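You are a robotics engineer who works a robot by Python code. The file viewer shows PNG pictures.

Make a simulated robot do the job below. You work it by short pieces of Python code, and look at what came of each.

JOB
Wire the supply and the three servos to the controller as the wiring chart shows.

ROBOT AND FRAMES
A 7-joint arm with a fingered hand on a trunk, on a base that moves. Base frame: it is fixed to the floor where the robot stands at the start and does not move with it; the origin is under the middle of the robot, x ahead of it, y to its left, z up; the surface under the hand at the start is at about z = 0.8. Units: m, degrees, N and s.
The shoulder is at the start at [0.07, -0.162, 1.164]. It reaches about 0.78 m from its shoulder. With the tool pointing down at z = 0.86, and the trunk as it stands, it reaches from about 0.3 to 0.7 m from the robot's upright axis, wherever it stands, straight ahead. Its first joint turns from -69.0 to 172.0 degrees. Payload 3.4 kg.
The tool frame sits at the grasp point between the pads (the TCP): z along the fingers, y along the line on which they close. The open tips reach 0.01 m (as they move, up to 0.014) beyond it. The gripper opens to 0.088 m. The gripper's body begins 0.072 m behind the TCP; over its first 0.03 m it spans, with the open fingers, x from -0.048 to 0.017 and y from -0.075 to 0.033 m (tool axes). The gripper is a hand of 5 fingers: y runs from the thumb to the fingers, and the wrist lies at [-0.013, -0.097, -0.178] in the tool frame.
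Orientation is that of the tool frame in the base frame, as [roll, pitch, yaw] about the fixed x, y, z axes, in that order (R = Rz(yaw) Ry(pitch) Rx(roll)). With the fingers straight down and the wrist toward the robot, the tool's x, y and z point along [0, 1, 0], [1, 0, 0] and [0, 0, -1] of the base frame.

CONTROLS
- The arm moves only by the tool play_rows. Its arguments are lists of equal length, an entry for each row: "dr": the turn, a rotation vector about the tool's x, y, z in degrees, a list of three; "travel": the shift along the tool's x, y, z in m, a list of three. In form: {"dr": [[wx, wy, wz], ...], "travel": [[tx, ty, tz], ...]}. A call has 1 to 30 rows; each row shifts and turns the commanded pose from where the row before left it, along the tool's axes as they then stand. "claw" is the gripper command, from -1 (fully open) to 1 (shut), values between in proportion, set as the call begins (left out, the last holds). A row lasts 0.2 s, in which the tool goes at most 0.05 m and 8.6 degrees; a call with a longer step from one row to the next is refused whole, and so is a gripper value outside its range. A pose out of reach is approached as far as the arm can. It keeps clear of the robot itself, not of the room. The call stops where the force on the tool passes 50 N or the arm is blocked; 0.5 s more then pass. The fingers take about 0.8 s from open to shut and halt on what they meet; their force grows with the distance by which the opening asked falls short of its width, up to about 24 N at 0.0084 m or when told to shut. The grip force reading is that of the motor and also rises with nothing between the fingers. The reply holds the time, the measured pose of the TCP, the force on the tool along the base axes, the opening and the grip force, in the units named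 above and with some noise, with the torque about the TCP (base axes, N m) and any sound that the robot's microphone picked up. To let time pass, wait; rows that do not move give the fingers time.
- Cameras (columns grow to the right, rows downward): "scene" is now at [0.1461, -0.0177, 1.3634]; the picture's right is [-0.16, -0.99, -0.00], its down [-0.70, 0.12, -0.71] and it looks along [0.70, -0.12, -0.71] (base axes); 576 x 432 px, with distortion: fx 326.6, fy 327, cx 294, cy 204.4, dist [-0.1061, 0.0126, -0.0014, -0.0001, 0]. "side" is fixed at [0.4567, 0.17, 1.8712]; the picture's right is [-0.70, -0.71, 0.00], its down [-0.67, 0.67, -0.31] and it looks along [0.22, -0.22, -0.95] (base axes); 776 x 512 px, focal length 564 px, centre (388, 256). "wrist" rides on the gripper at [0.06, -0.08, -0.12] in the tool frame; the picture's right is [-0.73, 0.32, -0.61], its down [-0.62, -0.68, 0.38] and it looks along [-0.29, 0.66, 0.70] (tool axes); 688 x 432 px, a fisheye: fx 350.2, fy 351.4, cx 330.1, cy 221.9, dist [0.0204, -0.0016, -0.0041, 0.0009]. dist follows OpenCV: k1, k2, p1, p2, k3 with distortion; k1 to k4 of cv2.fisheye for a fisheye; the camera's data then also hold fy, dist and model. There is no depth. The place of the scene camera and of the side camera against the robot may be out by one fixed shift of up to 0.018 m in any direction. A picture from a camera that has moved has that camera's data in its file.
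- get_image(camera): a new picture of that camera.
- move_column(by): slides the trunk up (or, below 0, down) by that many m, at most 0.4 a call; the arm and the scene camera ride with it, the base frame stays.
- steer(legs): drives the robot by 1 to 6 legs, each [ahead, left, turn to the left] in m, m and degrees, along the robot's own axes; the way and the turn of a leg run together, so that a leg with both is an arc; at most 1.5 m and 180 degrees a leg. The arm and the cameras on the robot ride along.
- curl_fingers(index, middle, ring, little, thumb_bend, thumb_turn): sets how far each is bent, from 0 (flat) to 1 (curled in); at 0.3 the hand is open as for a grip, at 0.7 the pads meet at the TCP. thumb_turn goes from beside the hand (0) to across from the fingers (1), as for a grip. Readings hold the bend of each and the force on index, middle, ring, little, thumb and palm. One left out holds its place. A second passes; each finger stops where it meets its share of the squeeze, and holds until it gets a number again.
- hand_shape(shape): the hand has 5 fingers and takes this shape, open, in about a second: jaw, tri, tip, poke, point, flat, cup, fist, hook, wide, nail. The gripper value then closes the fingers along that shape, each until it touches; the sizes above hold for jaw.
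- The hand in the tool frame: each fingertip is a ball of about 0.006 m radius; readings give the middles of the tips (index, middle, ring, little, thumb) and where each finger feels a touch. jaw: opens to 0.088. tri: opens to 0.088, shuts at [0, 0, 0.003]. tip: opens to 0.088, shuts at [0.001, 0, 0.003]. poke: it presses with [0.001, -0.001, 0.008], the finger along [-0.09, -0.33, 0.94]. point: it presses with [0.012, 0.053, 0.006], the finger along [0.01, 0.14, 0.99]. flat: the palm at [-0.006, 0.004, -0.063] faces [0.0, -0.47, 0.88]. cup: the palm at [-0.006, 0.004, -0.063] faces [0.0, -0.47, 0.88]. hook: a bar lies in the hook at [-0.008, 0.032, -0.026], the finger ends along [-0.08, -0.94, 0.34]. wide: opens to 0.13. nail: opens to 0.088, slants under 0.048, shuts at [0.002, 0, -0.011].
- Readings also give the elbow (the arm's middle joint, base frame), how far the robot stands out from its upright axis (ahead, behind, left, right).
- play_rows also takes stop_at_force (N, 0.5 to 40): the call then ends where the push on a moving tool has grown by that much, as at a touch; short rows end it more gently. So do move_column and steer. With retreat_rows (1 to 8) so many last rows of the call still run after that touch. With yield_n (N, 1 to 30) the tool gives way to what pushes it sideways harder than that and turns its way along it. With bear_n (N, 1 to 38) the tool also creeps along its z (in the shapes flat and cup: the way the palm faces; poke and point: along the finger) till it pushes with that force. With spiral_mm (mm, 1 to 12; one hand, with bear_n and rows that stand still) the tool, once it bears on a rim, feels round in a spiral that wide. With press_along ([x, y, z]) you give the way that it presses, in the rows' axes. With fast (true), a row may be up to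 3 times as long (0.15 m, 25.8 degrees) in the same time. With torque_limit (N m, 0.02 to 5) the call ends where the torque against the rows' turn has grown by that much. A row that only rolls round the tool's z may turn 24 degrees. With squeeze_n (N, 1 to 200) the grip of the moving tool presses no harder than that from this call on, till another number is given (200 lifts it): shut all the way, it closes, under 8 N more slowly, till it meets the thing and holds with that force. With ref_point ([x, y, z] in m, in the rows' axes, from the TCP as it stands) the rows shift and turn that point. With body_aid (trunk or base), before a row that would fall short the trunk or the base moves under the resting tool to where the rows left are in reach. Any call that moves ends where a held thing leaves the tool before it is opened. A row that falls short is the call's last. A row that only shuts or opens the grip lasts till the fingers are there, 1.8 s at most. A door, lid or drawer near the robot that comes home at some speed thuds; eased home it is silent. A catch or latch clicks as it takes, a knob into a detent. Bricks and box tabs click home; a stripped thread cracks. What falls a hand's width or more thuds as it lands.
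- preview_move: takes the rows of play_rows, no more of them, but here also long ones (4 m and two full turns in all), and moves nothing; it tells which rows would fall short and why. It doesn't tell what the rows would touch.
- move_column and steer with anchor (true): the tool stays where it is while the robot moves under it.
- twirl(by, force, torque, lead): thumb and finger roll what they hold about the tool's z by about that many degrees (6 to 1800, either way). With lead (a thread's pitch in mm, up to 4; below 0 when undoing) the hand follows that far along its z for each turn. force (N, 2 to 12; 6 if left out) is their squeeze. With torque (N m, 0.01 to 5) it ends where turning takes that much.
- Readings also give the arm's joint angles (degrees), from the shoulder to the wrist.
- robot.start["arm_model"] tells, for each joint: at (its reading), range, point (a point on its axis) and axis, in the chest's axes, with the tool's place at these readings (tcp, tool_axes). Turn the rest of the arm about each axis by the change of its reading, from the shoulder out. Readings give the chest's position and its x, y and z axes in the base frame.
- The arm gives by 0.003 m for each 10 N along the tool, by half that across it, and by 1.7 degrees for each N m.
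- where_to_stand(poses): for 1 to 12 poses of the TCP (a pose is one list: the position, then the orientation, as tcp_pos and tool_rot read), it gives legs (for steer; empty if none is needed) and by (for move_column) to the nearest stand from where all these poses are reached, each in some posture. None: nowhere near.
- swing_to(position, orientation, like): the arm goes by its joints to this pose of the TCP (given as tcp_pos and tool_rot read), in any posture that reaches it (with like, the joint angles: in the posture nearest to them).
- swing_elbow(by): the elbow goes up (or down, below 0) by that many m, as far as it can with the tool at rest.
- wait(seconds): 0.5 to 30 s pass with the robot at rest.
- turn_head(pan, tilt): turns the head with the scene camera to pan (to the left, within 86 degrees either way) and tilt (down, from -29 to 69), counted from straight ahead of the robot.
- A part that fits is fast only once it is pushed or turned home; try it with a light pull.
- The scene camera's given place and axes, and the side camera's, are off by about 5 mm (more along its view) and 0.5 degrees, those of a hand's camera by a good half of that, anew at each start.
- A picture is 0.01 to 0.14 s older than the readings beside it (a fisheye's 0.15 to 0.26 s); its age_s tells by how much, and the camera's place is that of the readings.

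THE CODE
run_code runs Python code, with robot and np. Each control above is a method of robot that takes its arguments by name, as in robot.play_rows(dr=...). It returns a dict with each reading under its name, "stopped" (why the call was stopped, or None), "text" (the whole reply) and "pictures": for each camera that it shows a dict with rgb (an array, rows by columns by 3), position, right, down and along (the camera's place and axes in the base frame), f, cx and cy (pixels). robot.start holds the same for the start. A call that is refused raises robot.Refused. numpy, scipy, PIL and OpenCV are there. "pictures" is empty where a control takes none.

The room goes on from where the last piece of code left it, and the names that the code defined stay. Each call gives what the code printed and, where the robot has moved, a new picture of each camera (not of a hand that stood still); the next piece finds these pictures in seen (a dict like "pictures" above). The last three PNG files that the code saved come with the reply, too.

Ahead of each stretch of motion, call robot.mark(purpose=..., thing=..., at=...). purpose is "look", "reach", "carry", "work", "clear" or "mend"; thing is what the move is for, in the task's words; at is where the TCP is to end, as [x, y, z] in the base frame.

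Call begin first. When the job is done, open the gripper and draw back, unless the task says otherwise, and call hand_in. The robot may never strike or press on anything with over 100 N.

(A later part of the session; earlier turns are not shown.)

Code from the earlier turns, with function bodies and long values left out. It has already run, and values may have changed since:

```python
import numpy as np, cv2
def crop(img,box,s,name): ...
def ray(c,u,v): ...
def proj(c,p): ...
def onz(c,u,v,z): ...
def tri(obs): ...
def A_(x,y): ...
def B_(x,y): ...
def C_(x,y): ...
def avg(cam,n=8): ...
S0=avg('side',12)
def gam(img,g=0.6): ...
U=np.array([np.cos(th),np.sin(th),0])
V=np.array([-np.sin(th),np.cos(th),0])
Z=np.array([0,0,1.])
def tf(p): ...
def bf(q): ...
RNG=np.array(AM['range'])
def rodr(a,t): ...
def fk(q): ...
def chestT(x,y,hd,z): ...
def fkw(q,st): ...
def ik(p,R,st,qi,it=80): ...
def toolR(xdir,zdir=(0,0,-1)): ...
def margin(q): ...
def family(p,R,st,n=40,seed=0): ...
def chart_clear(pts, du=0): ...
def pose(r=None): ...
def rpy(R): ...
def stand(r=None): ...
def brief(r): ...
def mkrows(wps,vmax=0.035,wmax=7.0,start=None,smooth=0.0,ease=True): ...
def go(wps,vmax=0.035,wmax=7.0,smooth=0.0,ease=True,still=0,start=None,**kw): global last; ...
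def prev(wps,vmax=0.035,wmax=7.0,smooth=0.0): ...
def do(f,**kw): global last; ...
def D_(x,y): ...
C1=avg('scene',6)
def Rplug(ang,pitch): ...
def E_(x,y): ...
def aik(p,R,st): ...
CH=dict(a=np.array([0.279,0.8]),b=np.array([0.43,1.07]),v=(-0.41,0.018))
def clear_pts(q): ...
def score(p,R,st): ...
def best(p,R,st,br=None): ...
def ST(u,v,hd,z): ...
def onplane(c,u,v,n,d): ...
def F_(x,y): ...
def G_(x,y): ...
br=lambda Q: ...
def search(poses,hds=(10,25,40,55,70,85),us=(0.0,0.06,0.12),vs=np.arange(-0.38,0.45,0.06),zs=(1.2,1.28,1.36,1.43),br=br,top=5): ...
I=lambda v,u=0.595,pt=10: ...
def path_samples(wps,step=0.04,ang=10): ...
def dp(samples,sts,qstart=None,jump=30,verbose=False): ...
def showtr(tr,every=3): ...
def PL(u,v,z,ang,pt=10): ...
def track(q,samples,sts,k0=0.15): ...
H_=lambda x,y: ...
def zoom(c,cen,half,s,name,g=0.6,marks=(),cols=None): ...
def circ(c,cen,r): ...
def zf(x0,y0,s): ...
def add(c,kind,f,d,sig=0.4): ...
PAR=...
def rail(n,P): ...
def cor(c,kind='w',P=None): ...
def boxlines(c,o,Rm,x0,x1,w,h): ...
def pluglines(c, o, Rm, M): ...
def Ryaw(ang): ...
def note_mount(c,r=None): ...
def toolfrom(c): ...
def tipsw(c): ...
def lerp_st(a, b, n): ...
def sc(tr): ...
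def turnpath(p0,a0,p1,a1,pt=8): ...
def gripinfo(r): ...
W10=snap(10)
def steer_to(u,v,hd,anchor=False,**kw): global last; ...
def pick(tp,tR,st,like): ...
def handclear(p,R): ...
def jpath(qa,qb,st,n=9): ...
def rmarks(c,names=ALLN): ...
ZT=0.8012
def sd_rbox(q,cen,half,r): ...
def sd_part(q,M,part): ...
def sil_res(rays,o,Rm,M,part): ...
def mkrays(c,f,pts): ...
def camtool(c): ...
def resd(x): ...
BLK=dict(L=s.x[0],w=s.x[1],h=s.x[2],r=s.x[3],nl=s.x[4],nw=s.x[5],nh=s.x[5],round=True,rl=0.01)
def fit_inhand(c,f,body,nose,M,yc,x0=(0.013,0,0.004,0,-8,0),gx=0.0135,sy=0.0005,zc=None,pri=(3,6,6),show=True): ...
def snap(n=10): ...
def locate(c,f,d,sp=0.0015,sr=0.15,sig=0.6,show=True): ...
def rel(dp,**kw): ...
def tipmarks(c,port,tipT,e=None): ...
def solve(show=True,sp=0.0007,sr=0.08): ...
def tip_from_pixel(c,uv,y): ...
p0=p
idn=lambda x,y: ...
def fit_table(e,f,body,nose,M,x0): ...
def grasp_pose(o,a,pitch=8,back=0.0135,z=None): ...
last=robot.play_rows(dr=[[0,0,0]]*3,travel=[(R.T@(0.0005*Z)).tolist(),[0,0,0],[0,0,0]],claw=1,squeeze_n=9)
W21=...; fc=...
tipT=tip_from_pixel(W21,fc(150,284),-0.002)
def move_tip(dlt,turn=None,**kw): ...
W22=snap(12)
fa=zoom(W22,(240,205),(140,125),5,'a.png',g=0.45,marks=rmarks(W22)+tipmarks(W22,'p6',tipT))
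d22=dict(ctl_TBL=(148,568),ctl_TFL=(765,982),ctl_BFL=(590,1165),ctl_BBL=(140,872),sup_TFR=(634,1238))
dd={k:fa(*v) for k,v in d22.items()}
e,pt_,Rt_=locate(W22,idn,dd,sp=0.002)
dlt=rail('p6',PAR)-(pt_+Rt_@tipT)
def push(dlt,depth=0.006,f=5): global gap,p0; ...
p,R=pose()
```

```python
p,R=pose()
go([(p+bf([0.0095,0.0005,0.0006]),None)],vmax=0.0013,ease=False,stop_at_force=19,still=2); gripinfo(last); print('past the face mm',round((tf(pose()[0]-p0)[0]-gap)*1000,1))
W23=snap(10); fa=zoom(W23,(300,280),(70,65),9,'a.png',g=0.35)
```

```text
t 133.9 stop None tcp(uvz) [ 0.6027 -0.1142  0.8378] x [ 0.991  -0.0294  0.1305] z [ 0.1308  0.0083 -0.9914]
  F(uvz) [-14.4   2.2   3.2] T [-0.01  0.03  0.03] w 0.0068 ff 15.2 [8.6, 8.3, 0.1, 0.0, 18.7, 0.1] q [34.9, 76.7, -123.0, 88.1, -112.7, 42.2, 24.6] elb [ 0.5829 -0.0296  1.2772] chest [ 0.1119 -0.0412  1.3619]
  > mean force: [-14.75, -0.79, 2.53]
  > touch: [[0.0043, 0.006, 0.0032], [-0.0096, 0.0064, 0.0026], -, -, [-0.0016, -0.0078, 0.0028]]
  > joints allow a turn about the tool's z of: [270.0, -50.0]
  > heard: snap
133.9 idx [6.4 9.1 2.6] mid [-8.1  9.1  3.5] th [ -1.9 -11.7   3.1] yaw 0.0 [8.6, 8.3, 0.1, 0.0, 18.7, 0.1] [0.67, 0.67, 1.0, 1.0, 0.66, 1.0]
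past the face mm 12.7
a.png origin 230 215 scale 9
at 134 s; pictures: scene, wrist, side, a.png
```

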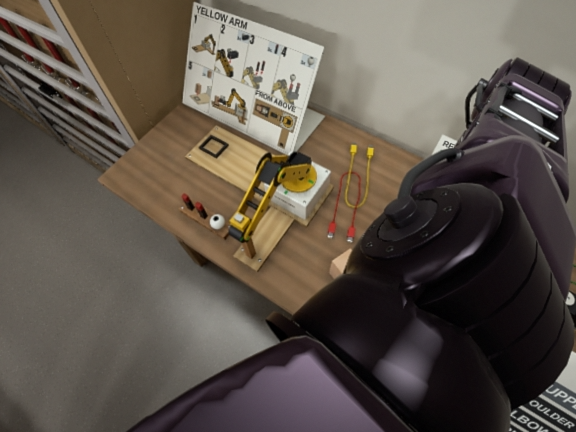

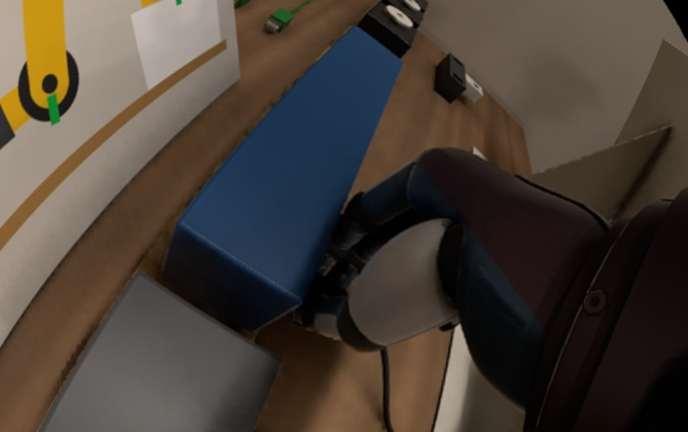

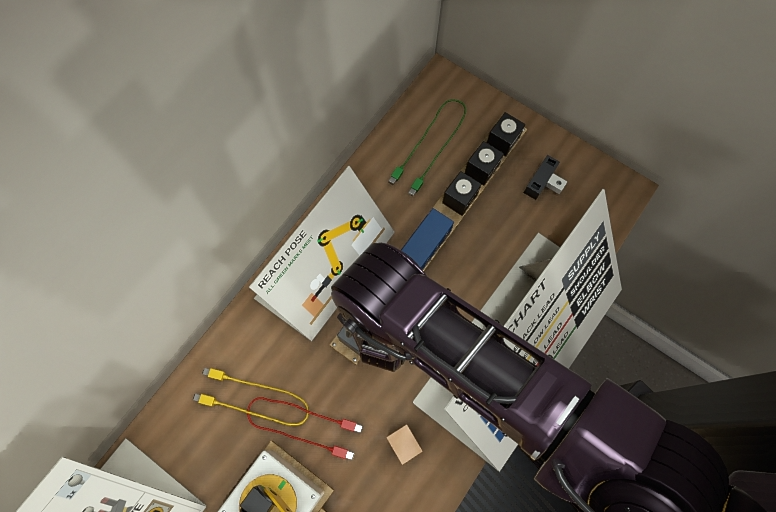

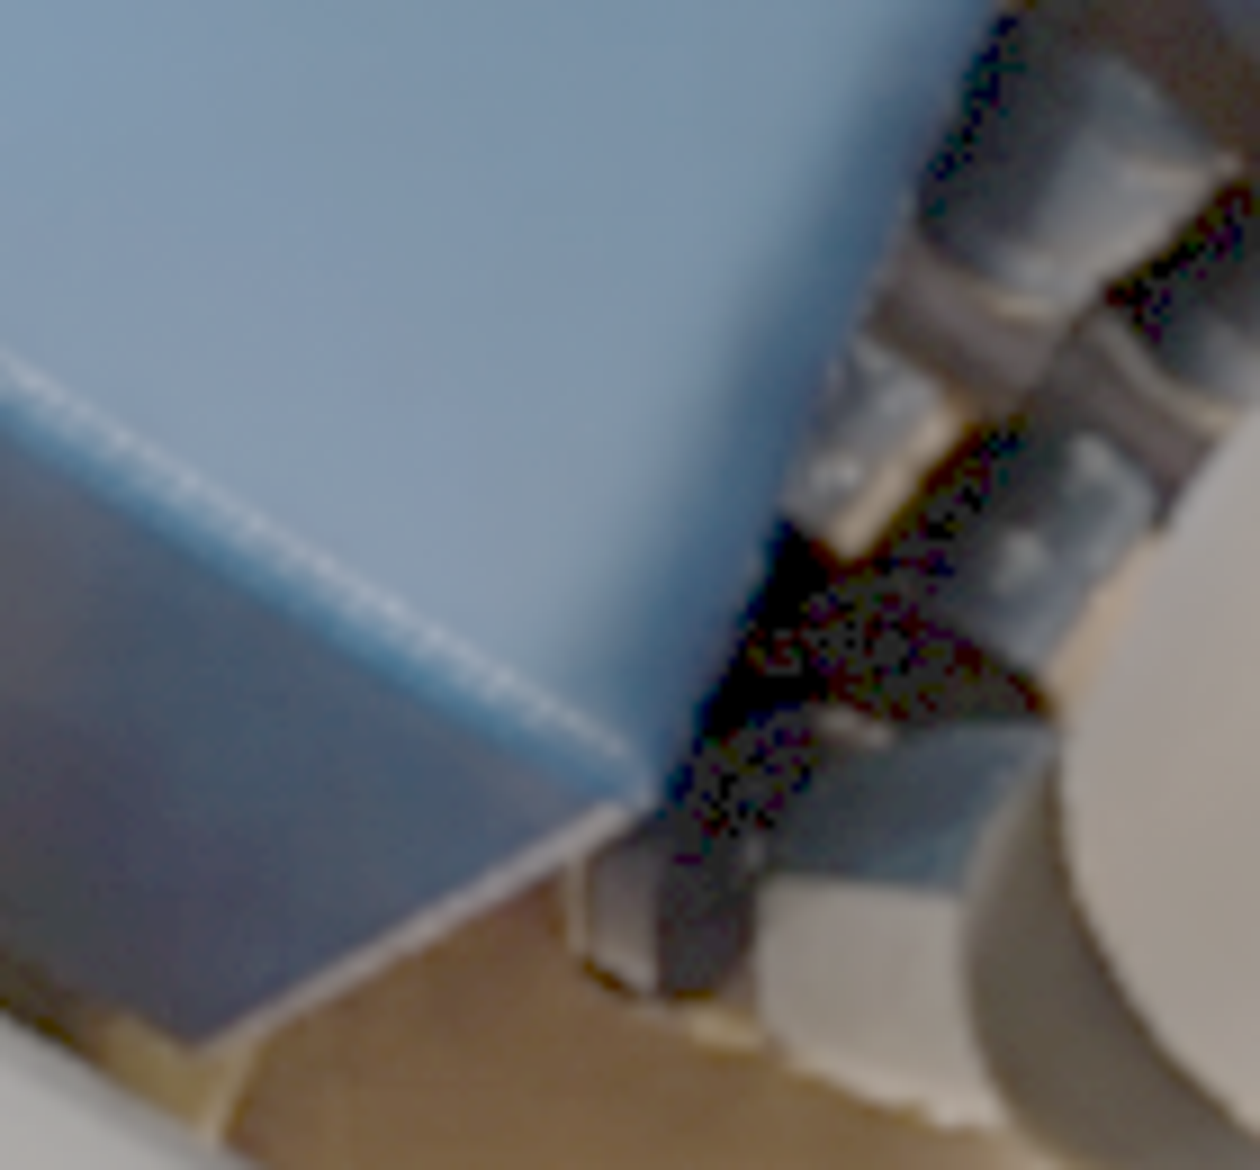

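```python
p,R=pose()
go([(p+bf([-0.009,0,0.0006]),None)],vmax=0.002,ease=False,still=2); print('past the face mm',round((tf(pose()[0]-p0)[0]-gap)*1000,1))
robot.mark(purpose='clear',thing='black lead, second plug',at=bf([0.56,-0.08,0.885]).tolist())
last=robot.play_rows(dr=[[0,0,0]],travel=[[0,0,0]],claw=0.3)
p,R=pose()
go([(p+bf([-0.008,0,0.025]),None),PL(0.555,-0.085,0.885,0,9)],vmax=0.02,smooth=0.5,still=2)
W24=snap(10); crop(gam(W24['rgb'],0.55),(40,100,440,432),3.4,'a.png')
cs=cor(S0,'s')
o,d=ray(cs,440,2); print('wall corner',tf(o+d*((-0.678-o@V)/(d@V))))
print('column corner',tf(onz(cs,557,447,0.22)),tf(onz(cs,566,510,0.22)))
print('manual TR',[ (tf(x[0]),x[1]) for x in [tri([(C1a,351,86),(cor(W10),523.5,53.5)]) for C1a in [dict(seen['scene'])][:0]]])
print('manual TR',tf(tri([(cs,205,506),(cor(W10),523.5,53.5)])[0]),tri([(cs,205,506),(cor(W10),523.5,53.5)])[1])
for n,a,b in (('y1',(209,286),(322,314)),('y2',(172,386),(285,413)),('r1',(850,516),(740,484)),('r2',(816,626),(705,593))):
    A=onz(cs,*B_(*a),ZT+0.005); B=onz(cs,*B_(*b),ZT+0.005); d=tf(A-B); print(n,tf(A),tf(B),np.degrees(np.arctan2(d[1],d[0])))
```

```text
t 135.4 stop None tcp(uvz) [ 0.6004 -0.1132  0.8385] x [ 0.9899 -0.0276  0.1392] z [ 0.1394  0.0066 -0.9902]
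  F(uvz) [-0.3  1.2  2.4] T [0.02 0.01 0.13] w 0.0068 ff 16.3 [8.5, 7.5, 0.1, 0.0, 18.1, 0.0] q [34.8, 76.8, -122.9, 89.7, -114.9, 43.1, 27.3] elb [ 0.5835 -0.0318  1.2757] chest [ 0.1136 -0.041   1.3622]
  > mean force: [-2.29, 1.19, 1.98]
  > touch: [[0.0058, 0.006, 0.0032], [-0.0075, 0.0065, 0.003], -, -, [0.0003, -0.0086, 0.0031]]
  > joints allow a turn about the tool's z of: [270.0, -50.0]
past the face mm 10.5
t 138.5 stop None tcp(uvz) [ 0.5545 -0.0838  0.8863] x [ 0.9882 -0.0017  0.153 ] z [ 0.153  -0.002  -0.9882]
  F(uvz) [-0.2  0.3 -0.9] T [0.   0.01 0.  ] w 0.0306 ff 0.1 [0.0, 0.0, 0.0, 0.0, 0.0, 0.0] q [39.6, 83.2, -119.1, 109.3, -123.6, 58.8, 37.3] elb [ 0.5882 -0.0428  1.3051] chest [ 0.1138 -0.0418  1.3617]
  > mean force: [-0.24, -0.13, -0.07]
  > joints allow a turn about the tool's z of: [270.0, -50.0]
wall corner [ 0.9025 -0.678   0.911 ]
column corner [ 0.0887 -0.1706  0.22  ] [-0.0127 -0.0464  0.22  ]
manual TR []
manual TR [0.6734 0.2533 1.08  ] [0.0558, 0.0558]
y1 [0.8343 0.1892 0.8062] [0.7837 0.1684 0.8062] 22.367570623577087
y2 [0.818  0.2329 0.8062] [0.7684 0.2119 0.8062] 22.980575155495863
r1 [0.5335 0.0978 0.8062] [0.5819 0.1157 0.8062] -159.72478614294982
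r2 [0.5179 0.144  0.8062] [0.5663 0.1618 0.8062] -159.83351525382517
at 139 s; pictures: scene, wrist, side, a.png
```

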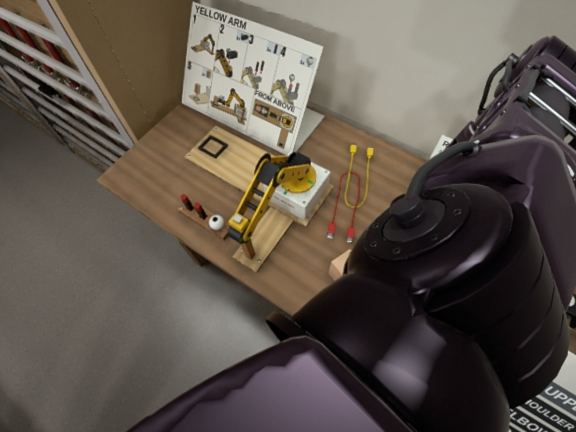

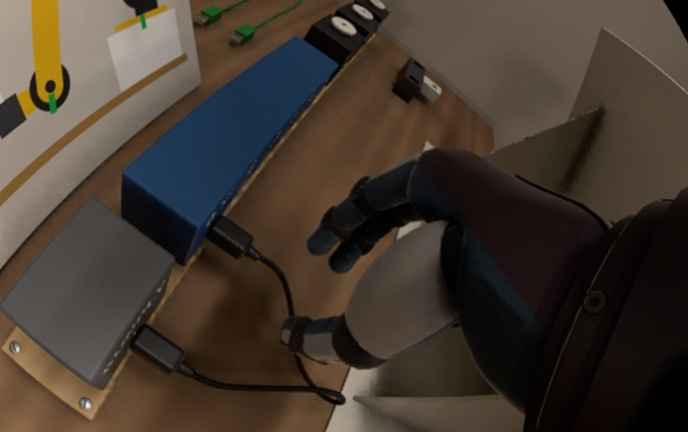

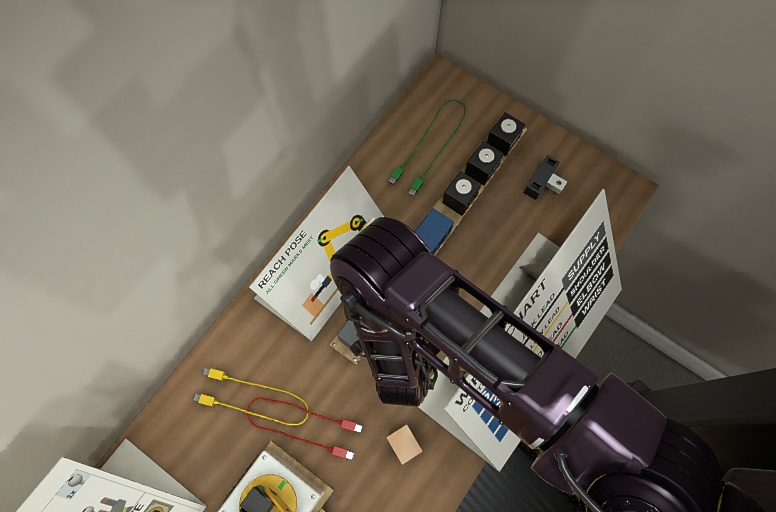

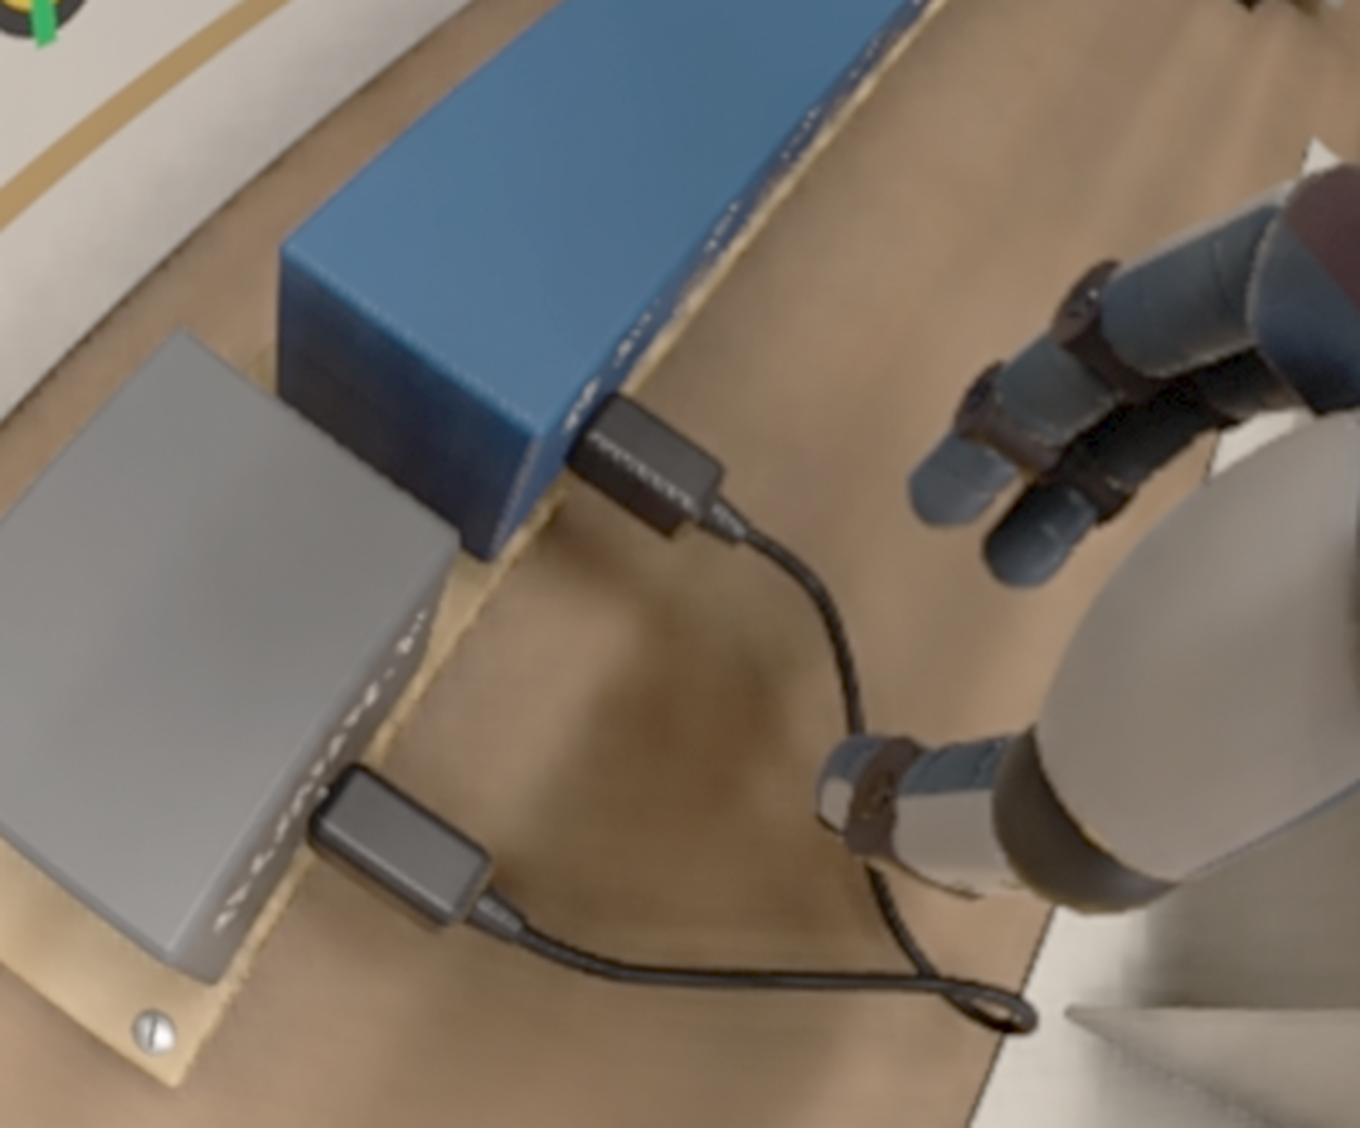

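```python
Cn=avg('scene',4); cw=cor(W10)
for n,a,b in (('manual TR',(323.5,45),(523.5,53.5)),('kit box top BR',(331,171),(351,136.5)),('kit box top FR',(306,202),(238,136)),('block top',(331,266),(144,151))):
    p,e=tri([(Cn,*a),(cw,*b)]); print(n,tf(p),e)
for n,a,b in (('kit elbow',(262,158),(290,178)),('kit wrist',(238,220),(255,243)),('kit shoulder',(303,165),(330,203))):
    p,e=tri([(Cn,*a),(C1,*b)]); print(n,tf(p),e)
YP=grasp_pose(bf([0.8225,0.1845,0.806]),22.5,back=0.015); print(tf(YP[0]))
brp=lambda Q:(Q[:,2]<0)&(Q[:,5]>0)
o=search([YP],hds=(40,55,70,87,100),us=(0.12,0.15,0.18,0.21),vs=np.arange(-0.05,0.4,0.05),zs=(1.24,1.3,1.36),br=brp,top=10)
```

```text
manual TR [0.8395 0.3796 1.0601] [0.0022, 0.0022]
kit box top BR [0.6456 0.2316 0.8733] [0.002, 0.002]
kit box top FR [0.5448 0.2439 0.8102] [0.0201, 0.0201]
block top [0.4381 0.114  0.8582] [0.006, 0.006]
kit elbow [ 0.1094 -0.0031  1.5781] [0.0529, 0.0529]
kit wrist [ 0.1254 -0.0074  1.5827] [0.0562, 0.0562]
kit shoulder [0.09   0.0086 1.6129] [0.0446, 0.0446]
[0.8086 0.1777 0.8105]
0.46 (70, 0.21, np.float64(0.1), 1.24)
     [  79.   61. -132.   82. -113.   71.  -12.] 0.073 10 [0.69 0.09 1.19]
0.46 (70, 0.21, np.float64(0.15), 1.24)
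     [  78.   69. -131.   87. -119.   70.  -12.] 0.073 11 [0.69 0.1  1.19]
0.46 (87, 0.21, np.float64(0.05), 1.24)
     [  67.   77. -120.   82. -113.   70.  -12.] 0.073 11 [0.69 0.1  1.19]
0.45 (87, 0.21, np.float64(0.1), 1.24)
     [  45.   84.  -98.   87. -118.   69.  -12.] 0.073 12 [0.69 0.1  1.2 ]
0.45 (70, 0.21, np.float64(0.05), 1.24)
     [  79.   52. -132.   74. -107.   71.  -14.] 0.072 10 [0.68 0.09 1.18]
0.44 (87, 0.21, np.float64(0.0), 1.24)
     [  72.   69. -125.   74. -106.   71.  -14.] 0.072 10 [0.68 0.09 1.18]
0.44 (55, 0.21, np.float64(0.15), 1.24)
     [  81.   47. -133.   80. -114.   71.  -15.] 0.072 10 [0.68 0.09 1.18]
0.43 (70, 0.21, np.float64(0.2), 1.24)
     [  64.   78. -116.   91. -126.   70.  -15.] 0.072 11 [0.68 0.1  1.19]
0.43 (55, 0.21, np.float64(0.2), 1.24)
     [  80.   55. -133.   85. -120.   70.  -15.] 0.071 11 [0.68 0.1  1.19]
0.43 (55, 0.21, np.float64(0.1), 1.24)
     [  80.   39. -133.   72. -108.   72.  -16.] 0.071 9 [0.67 0.09 1.18]
at 139 s; pictures: none, as the robot has not moved
```

```python
import inspect
from PIL import Image
s=avg('side',10); Image.fromarray(gam(s['rgb'],0.7)).resize((1552,1024),Image.BICUBIC).save('side_now.png')
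sc=avg('scene',10); Image.fromarray(gam(sc['rgb'],0.7)).resize((1152,864),Image.BICUBIC).save('scene_now.png')
w=snap(8); Image.fromarray(gam(w['rgb'],0.7)).resize((1376,864),Image.BICUBIC).save('wrist_now.png')
print(BLK); print(CH)
```

```text
{'L': np.float64(0.025448752642823157), 'w': np.float64(0.013454576485563228), 'h': np.float64(0.012235597686866103), 'r': np.float64(0.0023540902093326676), 'nl': np.float64(0.00959668487695454), 'nw': np.float64(0.005525333182333773), 'nh': np.float64(0.005525333182333773), 'round': True, 'rl': 0.01}
{'a': array([0.279, 0.8  ]), 'b': array([0.43, 1.07]), 'v': (-0.41, 0.018)}
at 139 s; pictures: side_now.png, scene_now.png, wrist_now.png
```

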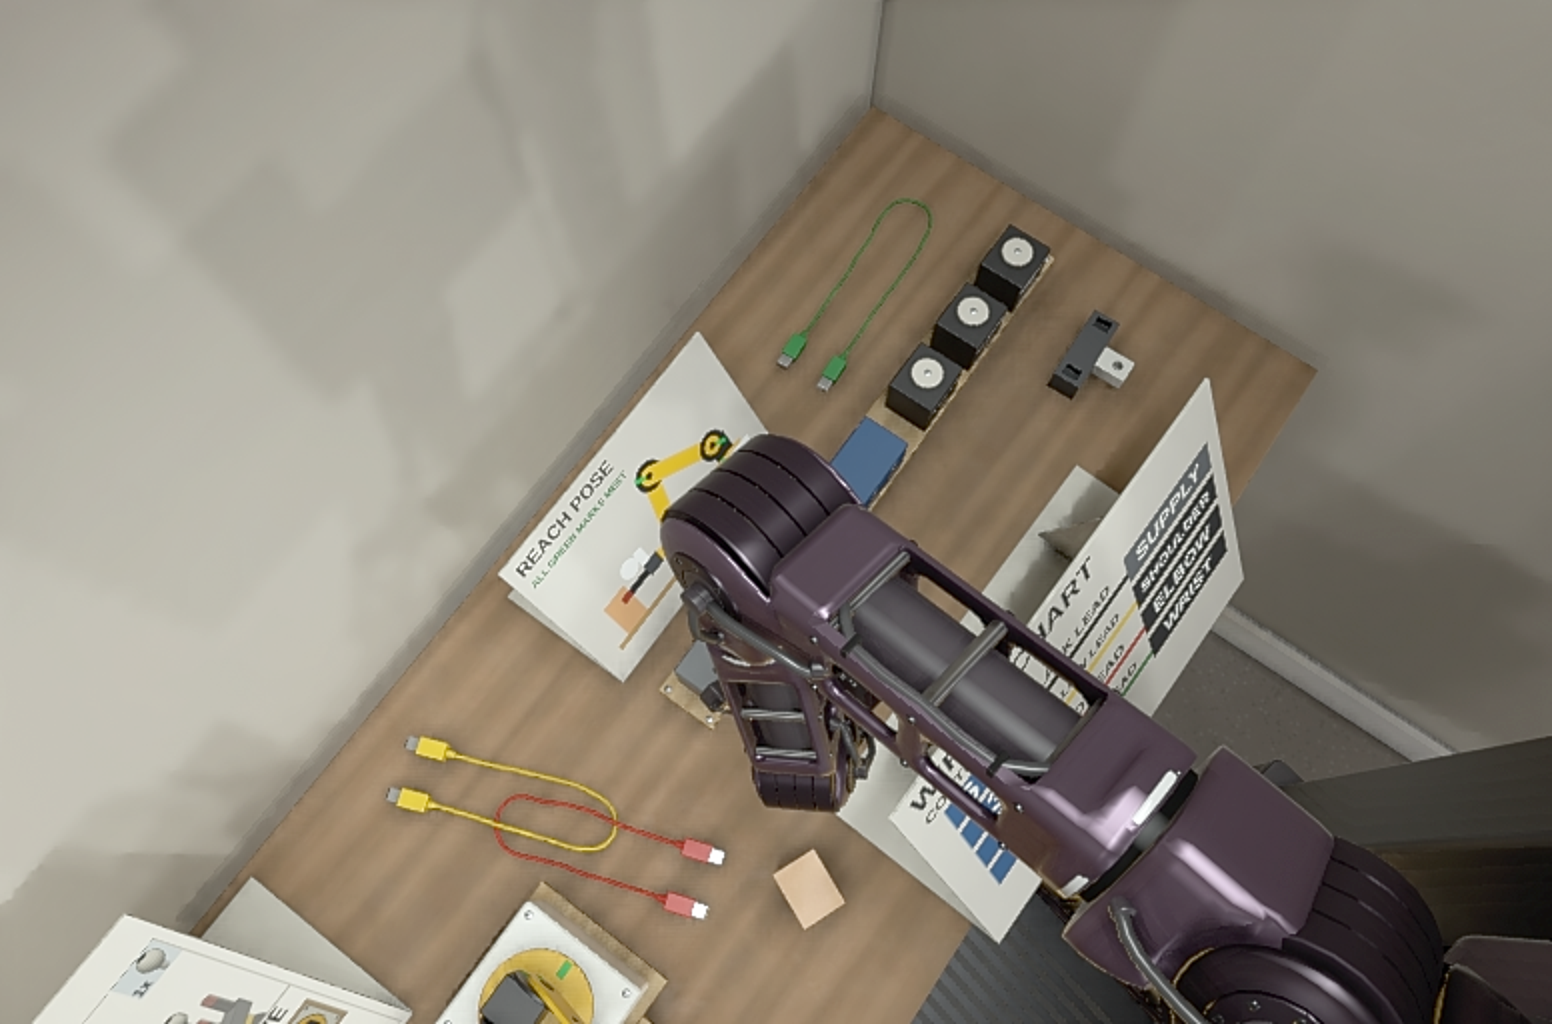

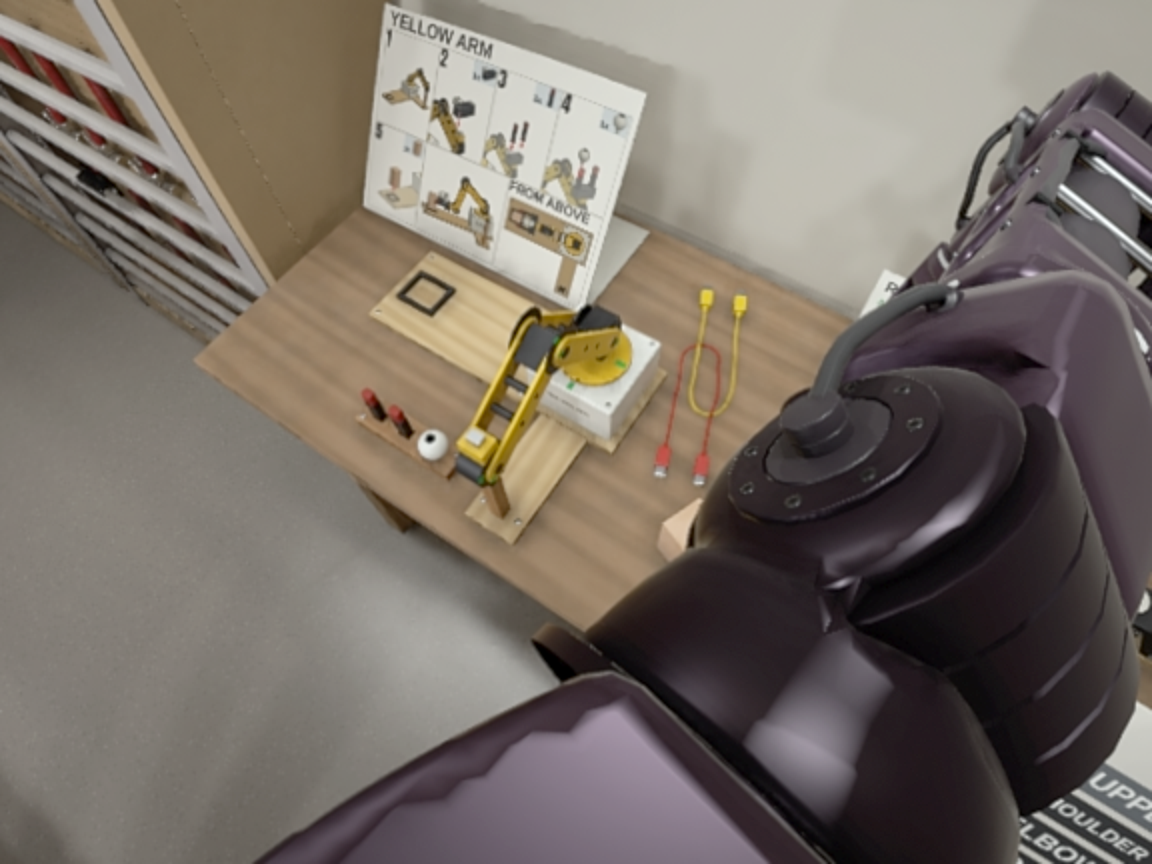

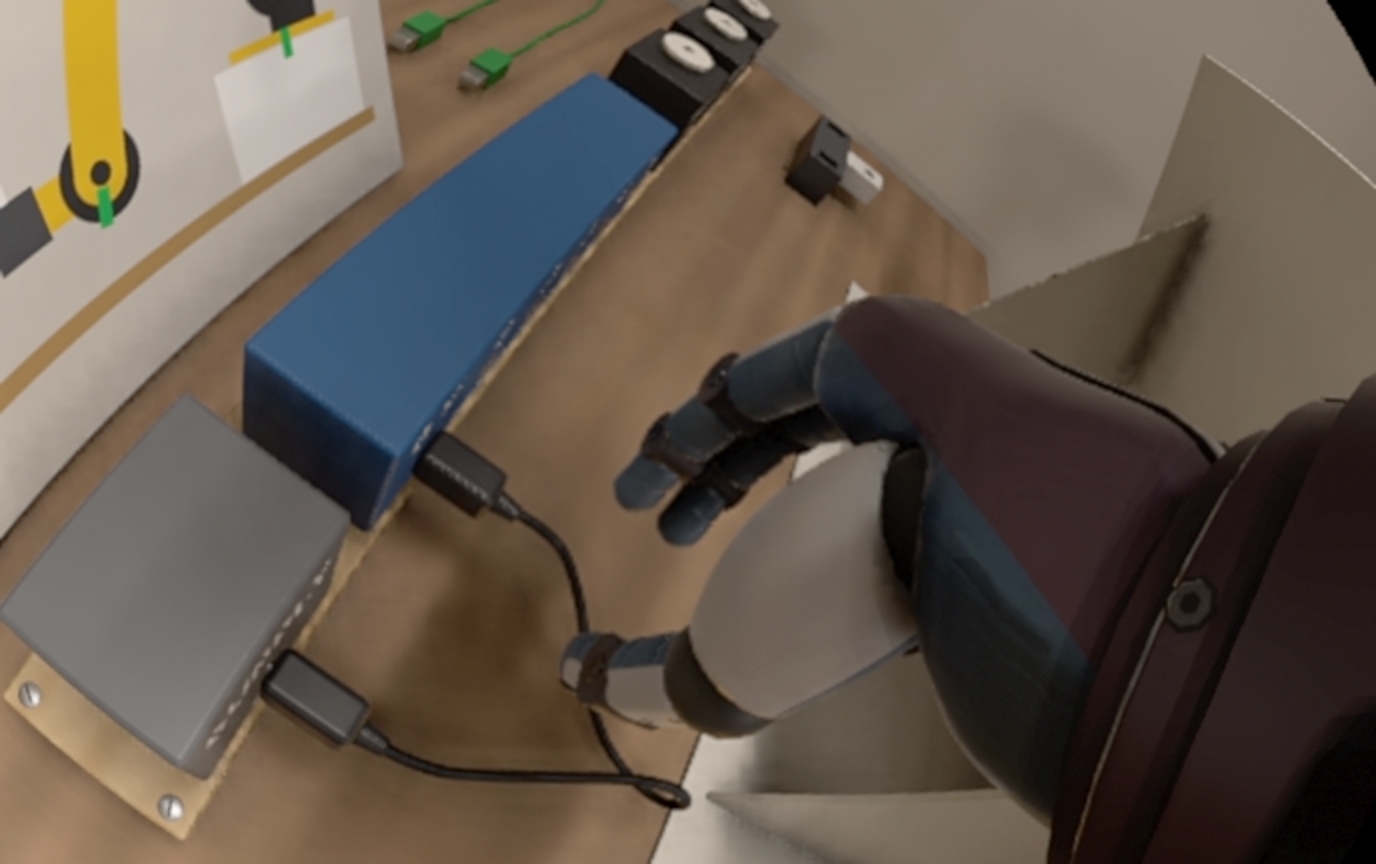

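```python
Image.fromarray(gam(S0['rgb'],0.6)).resize((1552,1024),Image.BICUBIC).save('s0.png')
print(last['text'])
print(robot.start['text'])
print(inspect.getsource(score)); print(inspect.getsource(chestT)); print(RNG)
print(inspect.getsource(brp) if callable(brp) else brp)
```

```text
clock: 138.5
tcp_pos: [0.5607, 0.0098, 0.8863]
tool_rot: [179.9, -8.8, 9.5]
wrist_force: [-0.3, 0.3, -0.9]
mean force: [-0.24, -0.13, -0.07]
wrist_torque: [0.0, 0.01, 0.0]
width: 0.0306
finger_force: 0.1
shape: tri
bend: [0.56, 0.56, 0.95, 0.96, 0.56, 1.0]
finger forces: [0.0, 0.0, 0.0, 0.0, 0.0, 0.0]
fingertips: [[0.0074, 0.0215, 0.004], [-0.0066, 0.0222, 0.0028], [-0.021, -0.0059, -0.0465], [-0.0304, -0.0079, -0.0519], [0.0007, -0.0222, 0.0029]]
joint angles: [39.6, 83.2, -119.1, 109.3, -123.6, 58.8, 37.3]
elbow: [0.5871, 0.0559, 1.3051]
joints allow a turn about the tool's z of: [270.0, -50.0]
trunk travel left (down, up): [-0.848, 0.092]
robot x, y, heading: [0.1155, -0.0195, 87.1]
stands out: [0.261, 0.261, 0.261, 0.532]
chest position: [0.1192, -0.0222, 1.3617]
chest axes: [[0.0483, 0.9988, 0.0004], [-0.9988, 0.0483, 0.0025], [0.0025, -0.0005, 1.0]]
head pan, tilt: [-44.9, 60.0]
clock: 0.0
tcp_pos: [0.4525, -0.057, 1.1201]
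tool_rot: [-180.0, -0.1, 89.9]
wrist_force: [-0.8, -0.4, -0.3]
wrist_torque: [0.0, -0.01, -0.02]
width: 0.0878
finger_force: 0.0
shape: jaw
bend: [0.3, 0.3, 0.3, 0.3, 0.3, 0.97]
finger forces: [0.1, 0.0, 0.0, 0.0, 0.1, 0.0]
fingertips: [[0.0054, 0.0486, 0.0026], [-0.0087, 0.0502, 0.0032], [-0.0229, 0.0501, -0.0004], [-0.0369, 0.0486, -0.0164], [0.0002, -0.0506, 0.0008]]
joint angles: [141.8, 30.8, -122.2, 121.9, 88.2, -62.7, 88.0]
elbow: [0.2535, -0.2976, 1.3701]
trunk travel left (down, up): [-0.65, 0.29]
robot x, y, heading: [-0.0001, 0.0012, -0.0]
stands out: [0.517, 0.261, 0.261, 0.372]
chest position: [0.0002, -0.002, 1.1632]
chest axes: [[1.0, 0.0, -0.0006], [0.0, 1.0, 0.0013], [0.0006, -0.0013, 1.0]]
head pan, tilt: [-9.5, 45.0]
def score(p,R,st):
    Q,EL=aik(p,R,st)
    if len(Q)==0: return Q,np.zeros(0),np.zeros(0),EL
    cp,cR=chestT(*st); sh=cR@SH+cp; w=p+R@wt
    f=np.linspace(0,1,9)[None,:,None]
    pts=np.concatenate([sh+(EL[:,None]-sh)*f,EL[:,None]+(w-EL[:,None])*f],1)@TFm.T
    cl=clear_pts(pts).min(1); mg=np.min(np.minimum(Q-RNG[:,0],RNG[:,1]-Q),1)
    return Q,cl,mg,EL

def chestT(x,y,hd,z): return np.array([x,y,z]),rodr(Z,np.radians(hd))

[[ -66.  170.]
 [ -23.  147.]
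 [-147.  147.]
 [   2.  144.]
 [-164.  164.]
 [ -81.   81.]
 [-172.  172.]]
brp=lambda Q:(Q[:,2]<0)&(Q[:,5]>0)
at 139 s; pictures: s0.png
```

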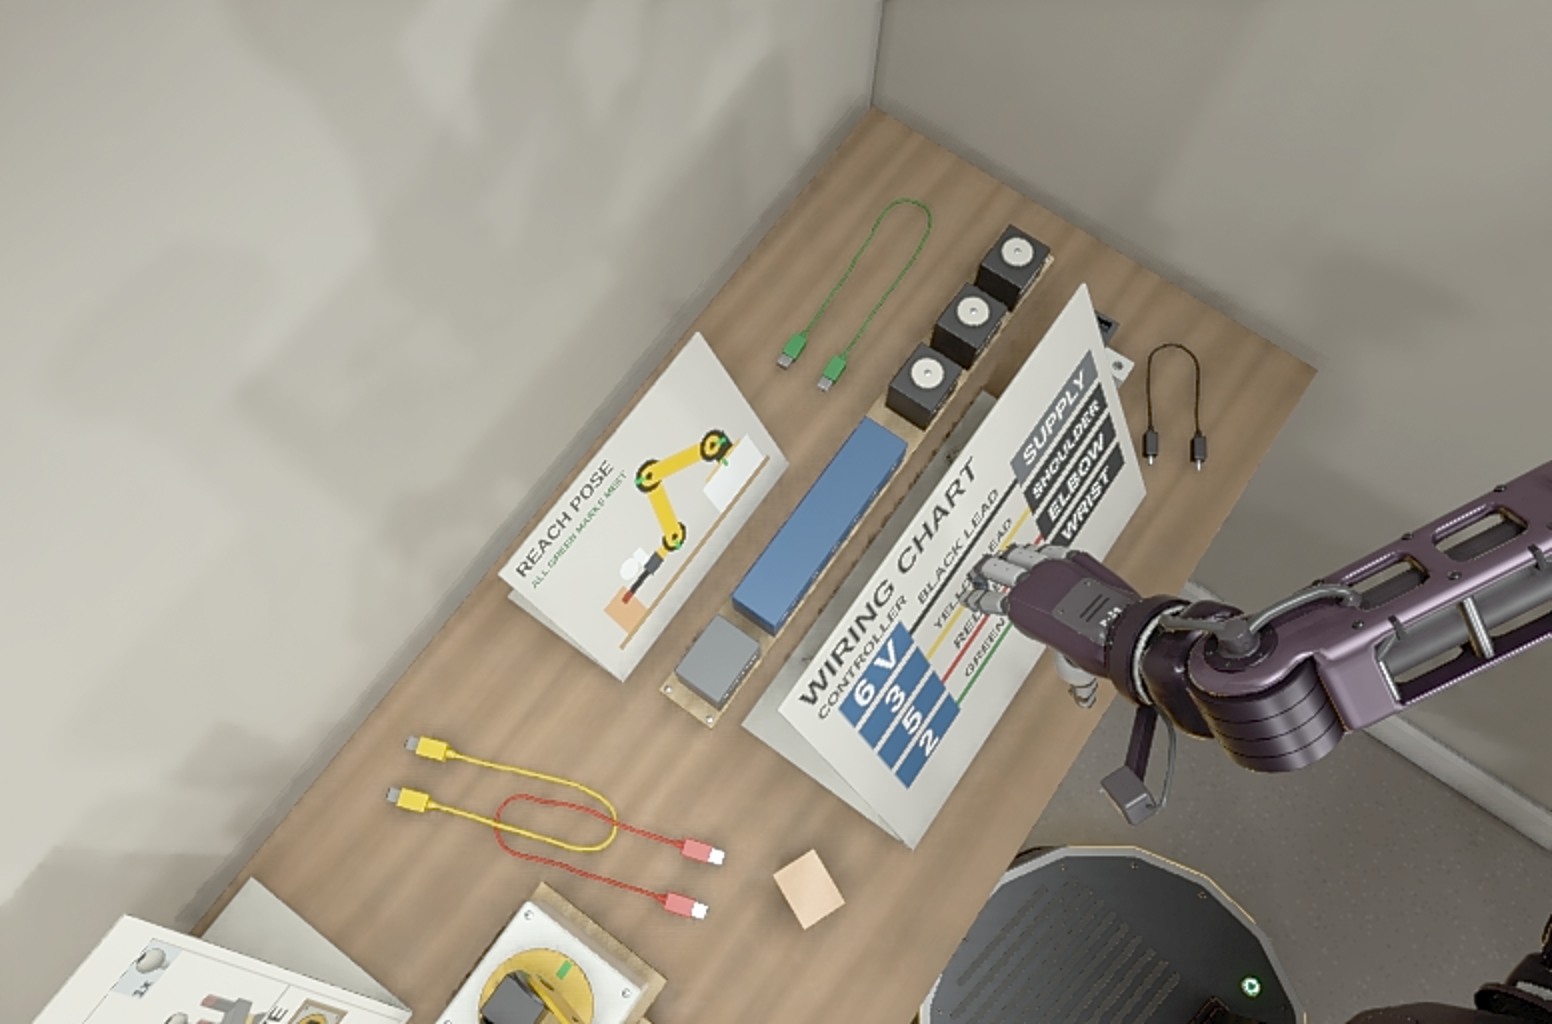

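```python
YP=PL(0.8086,0.1777,0.81,22.5,9)
P3a=I(-0.2184,0.56,9); P3b=I(-0.2184,0.60,9)
def colclear(u,v,hd):
    a=np.radians(hd-9.6); c,s=np.cos(a),np.sin(a)
    P=np.array([[-0.065,y] for y in np.linspace(-0.126,0.126,9)]+[[x,-0.126] for x in np.linspace(-0.2,-0.065,6)])
    W=np.c_[u+c*P[:,0]-s*P[:,1],v+s*P[:,0]+c*P[:,1]]
    dch=np.hypot(np.maximum(0,0.28-W[:,0]),np.maximum(0,W[:,1]-0.0185))
    return min((0.315-W[:,0]).min(),dch.min())
res=[]
for hd in (40,50,60,70,80,87):
  for u0 in (0.12,0.15,0.18,0.21):
    for v0 in (0.0,0.05,0.1,0.15,0.2):
      cc=colclear(u0,v0,hd)
      if cc<0.035: continue
      b1=max([(best(*YP,ST(u0,v0,hd,z),brp),z) for z in (1.16,1.2,1.24,1.28)],key=lambda x:x[0][0])
      if b1[0][0]<-0.2: continue
      b2=max([(best(*P3b,ST(u0,v0,hd,z),brp),z) for z in (1.24,1.3,1.36,1.42)],key=lambda x:x[0][0])
      res.append((b1[0][0],b2[0][0],hd,u0,v0,round(cc,3),b1,b2))
res.sort(key=lambda x:-x[0])
for r in res[:16]:
    print(round(r[0],2),round(r[1],2),r[2:6],'\n    ',r[6][1],*r[6][0][1],'\n    ',r[7][1],*(r[7][0][1] or []))
```

```text
0.39 0.57 (60, 0.21, 0.2, np.float64(0.044)) 
     1.24 [  83.   61. -139.   88. -120.   67.  -11.] 0.07 8 [0.68 0.11 1.2 ] 
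     1.42 [ -19.   62.  -78.   56. -153.   28.   22.] 0.126 11 [ 0.54 -0.05  1.26]
0.39 0.71 (50, 0.21, 0.2, np.float64(0.058)) 
     1.2 [  89.   51. -137.   90. -117.   73.  -15.] 0.069 8 [0.67 0.08 1.18] 
     1.42 [  15.   63. -119.   61. -150.   30.   29.] 0.13 14 [ 0.56 -0.06  1.26]
0.38 0.91 (50, 0.21, 0.1, np.float64(0.038)) 
     1.2 [  89.   33. -139.   76. -103.   72.  -16.] 0.069 8 [0.67 0.08 1.17] 
     1.42 [  30.   61. -125.   77. -146.   46.   29.] 0.137 18 [ 0.59 -0.13  1.26]
0.38 0.8 (50, 0.21, 0.15, np.float64(0.038)) 
     1.24 [  78.   42. -129.   77. -116.   73.  -16.] 0.069 8 [0.67 0.08 1.17] 
     1.42 [  27.   62. -129.   71. -148.   37.   32.] 0.135 16 [ 0.58 -0.09  1.26]
0.35 0.87 (40, 0.21, 0.2, np.float64(0.074)) 
     1.2 [  88.   36. -136.   83. -114.   73.  -18.] 0.068 8 [0.66 0.08 1.17] 
     1.42 [  29.   61. -125.   64. -147.   36.   16.] 0.125 17 [ 0.54 -0.09  1.26]
0.35 1.02 (50, 0.21, 0.05, np.float64(0.038)) 
     1.2 [  87.   24. -138.   66.  -97.   73.  -19.] 0.068 8 [0.66 0.08 1.16] 
     1.42 [  35.   58. -127.   82. -142.   53.   29.] 0.139 20 [ 0.6  -0.16  1.26]
0.35 0.9 (40, 0.21, 0.15, np.float64(0.062)) 
     1.2 [  87.   28. -135.   76. -108.   74.  -19.] 0.068 7 [0.66 0.08 1.17] 
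     1.42 [  35.   60. -127.   72. -146.   44.   18.] 0.128 18 [ 0.55 -0.13  1.27]
0.35 1.0 (60, 0.18, 0.15, np.float64(0.044)) 
     1.2 [  86.   58. -131.   82. -115.   74.  -20.] 0.067 7 [0.66 0.08 1.17] 
     1.42 [  10.   63. -117.   62. -144.   28.   32.] 0.13 20 [ 0.56 -0.05  1.26]
0.34 1.1 (60, 0.18, 0.1, np.float64(0.044)) 
     1.2 [  87.   48. -136.   76. -107.   72.  -19.] 0.067 9 [0.65 0.08 1.17] 
     1.42 [  20.   63. -121.   71. -142.   36.   32.] 0.134 22 [ 0.58 -0.09  1.26]
0.33 1.13 (50, 0.18, 0.15, np.float64(0.068)) 
     1.16 [  95.   43. -138.   81. -107.   74.  -22.] 0.066 7 [0.65 0.08 1.16] 
     1.42 [  26.   62. -124.   65. -141.   35.   21.] 0.127 23 [ 0.55 -0.09  1.26]
0.33 0.98 (40, 0.21, 0.1, np.float64(0.062)) 
     1.2 [  87.   18. -138.   66. -100.   72.  -21.] 0.066 9 [0.65 0.08 1.16] 
     1.42 [  39.   57. -127.   78. -144.   52.   19.] 0.131 20 [ 0.57 -0.16  1.26]
0.32 1.21 (60, 0.18, 0.05, np.float64(0.044)) 
     1.2 [  86.   39. -135.   66. -101.   73.  -22.] 0.066 8 [0.65 0.08 1.16] 
     1.42 [  23.   63. -117.   77. -140.   45.   29.] 0.136 24 [ 0.58 -0.13  1.27]
0.32 1.11 (60, 0.18, 0.2, np.float64(0.068)) 
     1.2 [  86.   66. -132.   87. -120.   72.  -21.] 0.066 9 [0.65 0.09 1.17] 
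     1.42 [  -8.   61.  -94.   50. -142.   22.   18.] 0.121 22 [ 0.53 -0.03  1.25]
0.32 1.31 (70, 0.18, 0.2, np.float64(0.052)) 
     1.2 [  73.   82. -118.   90. -125.   73.  -22.] 0.066 8 [0.65 0.09 1.17] 
     1.42 [ -25.   55.  -79.   41. -138.   15.   17.] 0.116 26 [ 0.52 -0.01  1.24]
0.31 1.19 (50, 0.18, 0.2, np.float64(0.081)) 
     1.16 [  97.   51. -140.   87. -112.   73.  -22.] 0.066 7 [0.64 0.08 1.16] 
     1.42 [  17.   62. -120.   55. -140.   26.   19.] 0.123 24 [ 0.53 -0.05  1.26]
0.31 1.14 (50, 0.18, 0.1, np.float64(0.068)) 
     1.2 [  84.   34. -130.   67. -107.   75.  -24.] 0.066 6 [0.64 0.08 1.15] 
     1.42 [  28.   62. -119.   73. -141.   45.   19.] 0.129 23 [ 0.56 -0.13  1.27]
at 139 s; pictures: none, as the robot has not moved
```

```python
p,R=pose(); st0=stand(); q0=np.array(last['joint angles'])
def ride(p,R,st0,st1,n=6):
    sts,leg=lerp_st(st0,st1,n); out=[]
    for s in sts:
        Rz=rodr(Z,np.radians(s[2]-st0[2])); out.append((np.array([s[0],s[1],s[3]])+Rz@(p-np.array([st0[0],st0[1],st0[3]])),Rz@R))
    return out,sts,leg
tu,tv,th=0.18,0.11,62
st1=ST(tu,tv,th,st0[3])
out,sts,leg=ride(p,R,st0,st1); print(leg)
for (pp,RR),s in zip(out,sts):
    b=tf([s[0],s[1],0]); print(tf(pp),handclear(pp,RR),'col',round(colclear(b[0],b[1],s[2]),3), round(track(q0,[(pp,RR)],s,0)[0][1],3))
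p1,R1=out[-1]
for dz in (0.12,0.15):
    wps=[(p1,R1),PL(0.58,-0.05,0.95,-12,9),PL(0.68,0.10,0.835+dz,10,9),PL(0.8086,0.1777,0.835+dz,22.5,9)]
    sm=path_samples(wps); tr=track(q0,sm,st1); showtr(tr,2); print([handclear(*s) for s in sm[::2]])
    st2=st1[:3]+(st1[3]-dz,)
    tr2=track(tr[-1][0],[PL(0.8086,0.1777,z,22.5,9) for z in (0.835,0.82,0.81)],st2); showtr(tr2,1); print(handclear(*YP))
```

```text
[0.16684099162676985, 0.004347240216948123, -25.099999999999994]
[ 0.5545 -0.0838  0.8863] (0.077, 0.037) col 0.057 0.086
[ 0.5569 -0.0898  0.8863] (0.077, 0.033) col 0.058 0.097
[ 0.5588 -0.0959  0.8863] (0.077, 0.029) col 0.056 0.107
[ 0.5602 -0.1022  0.8863] (0.077, 0.026) col 0.053 0.118
[ 0.561  -0.1086  0.8863] (0.077, 0.024) col 0.047 0.128
[ 0.5612 -0.115   0.8863] (0.077, 0.023) col 0.04 0.137
    0 [ -36.  131. -147.   96. -154.   68.  170.] 0.137 0 [ 0.62 -0.07  1.31]
    2 [ -31.  138. -139.  107. -157.   51.  164.] 0.137 7 [ 0.61 -0.09  1.33]
    4 [ -28.  135. -132.  110. -156.   41.  157.] 0.166 8 [ 0.62 -0.08  1.33]
    6 [ -27.  128. -127.  104. -153.   38.  150.] 0.132 11 [ 0.64 -0.04  1.32]
    8 [ -25.  120. -123.   96. -151.   36.  140.] 0.092 13 [0.65 0.   1.31]
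    10 [ -24.  114. -121.   81. -150.   40.  125.] 0.077 14 [0.65 0.03 1.31]
    12 [ -25.  107. -119.   63. -147.   46.  108.] 0.079 17 [0.65 0.07 1.3 ]
[(0.077, 0.023), (0.092, 0.055), (0.108, 0.07), (0.11, 0.073), (0.054, 0.102), (0.057, 0.124), (0.036, 0.178)]
    0 [ -25.  107. -119.   63. -147.   46.  108.] 0.067 17 [0.65 0.07 1.18]
    1 [ -27.  105. -119.   60. -147.   48.  109.] 0.067 17 [0.65 0.08 1.17]
    2 [ -29.  104. -119.   58. -147.   49.  109.] 0.067 17 [0.65 0.08 1.17]
(0.001, 0.143)
    0 [ -36.  131. -147.   96. -154.   68.  170.] 0.137 0 [ 0.62 -0.07  1.31]
    2 [ -31.  138. -139.  107. -157.   51.  164.] 0.137 7 [ 0.61 -0.09  1.33]
    4 [ -27.  137. -132.  111. -156.   40.  157.] 0.168 8 [ 0.62 -0.08  1.33]
    6 [ -25.  130. -126.  107. -152.   34.  148.] 0.142 12 [ 0.63 -0.05  1.33]
    8 [ -22.  123. -121.  101. -150.   31.  138.] 0.116 14 [ 0.65 -0.01  1.33]
    10 [ -21.  118. -119.   86. -150.   35.  123.] 0.105 14 [0.65 0.02 1.33]
    12 [ -21.  110. -117.   68. -148.   41.  107.] 0.087 16 [0.66 0.06 1.32]
[(0.077, 0.023), (0.092, 0.055), (0.107, 0.076), (0.111, 0.091), (0.062, 0.128), (0.059, 0.148), (0.036, 0.196)]
    0 [ -21.  110. -117.   68. -148.   41.  107.] 0.068 16 [0.66 0.06 1.17]
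    1 [ -23.  109. -117.   65. -148.   43.  108.] 0.068 16 [0.66 0.07 1.16]
    2 [ -25.  108. -117.   64. -148.   44.  108.] 0.068 16 [0.65 0.07 1.16]
(0.001, 0.143)
at 139 s; pictures: none, as the robot has not moved
```

```python
import types
used=set()
def names(co):
    s=set(co.co_names)
    for c in co.co_consts:
        if isinstance(c,types.CodeType): s|=names(c)
    return s
for k,f in list(globals().items()):
    if isinstance(f,types.FunctionType) and f.__globals__ is globals():
        used|={n for n in names(f.__code__) if n in globals() and not isinstance(globals()[n],(types.FunctionType,types.ModuleType))}
print(sorted(used))
```

```text
['A1', 'A2', 'CH', 'E0', 'EXTRA', 'HP', 'JA', 'JP', 'MOUNT', 'OBS', 'PAR', 'PS', 'R0', 'RNG', 'RP0', 'Rot', 'Rt0', 'SH', 'Slerp', 'T0', 'TFm', 'TIP', 'U', 'V', 'W0', 'Z', 'ZT', 'gap', 'last', 'p0', 'q0', 'robot', 'th', 'tipT', 'wt']
at 139 s; pictures: none, as the robot has not moved
```

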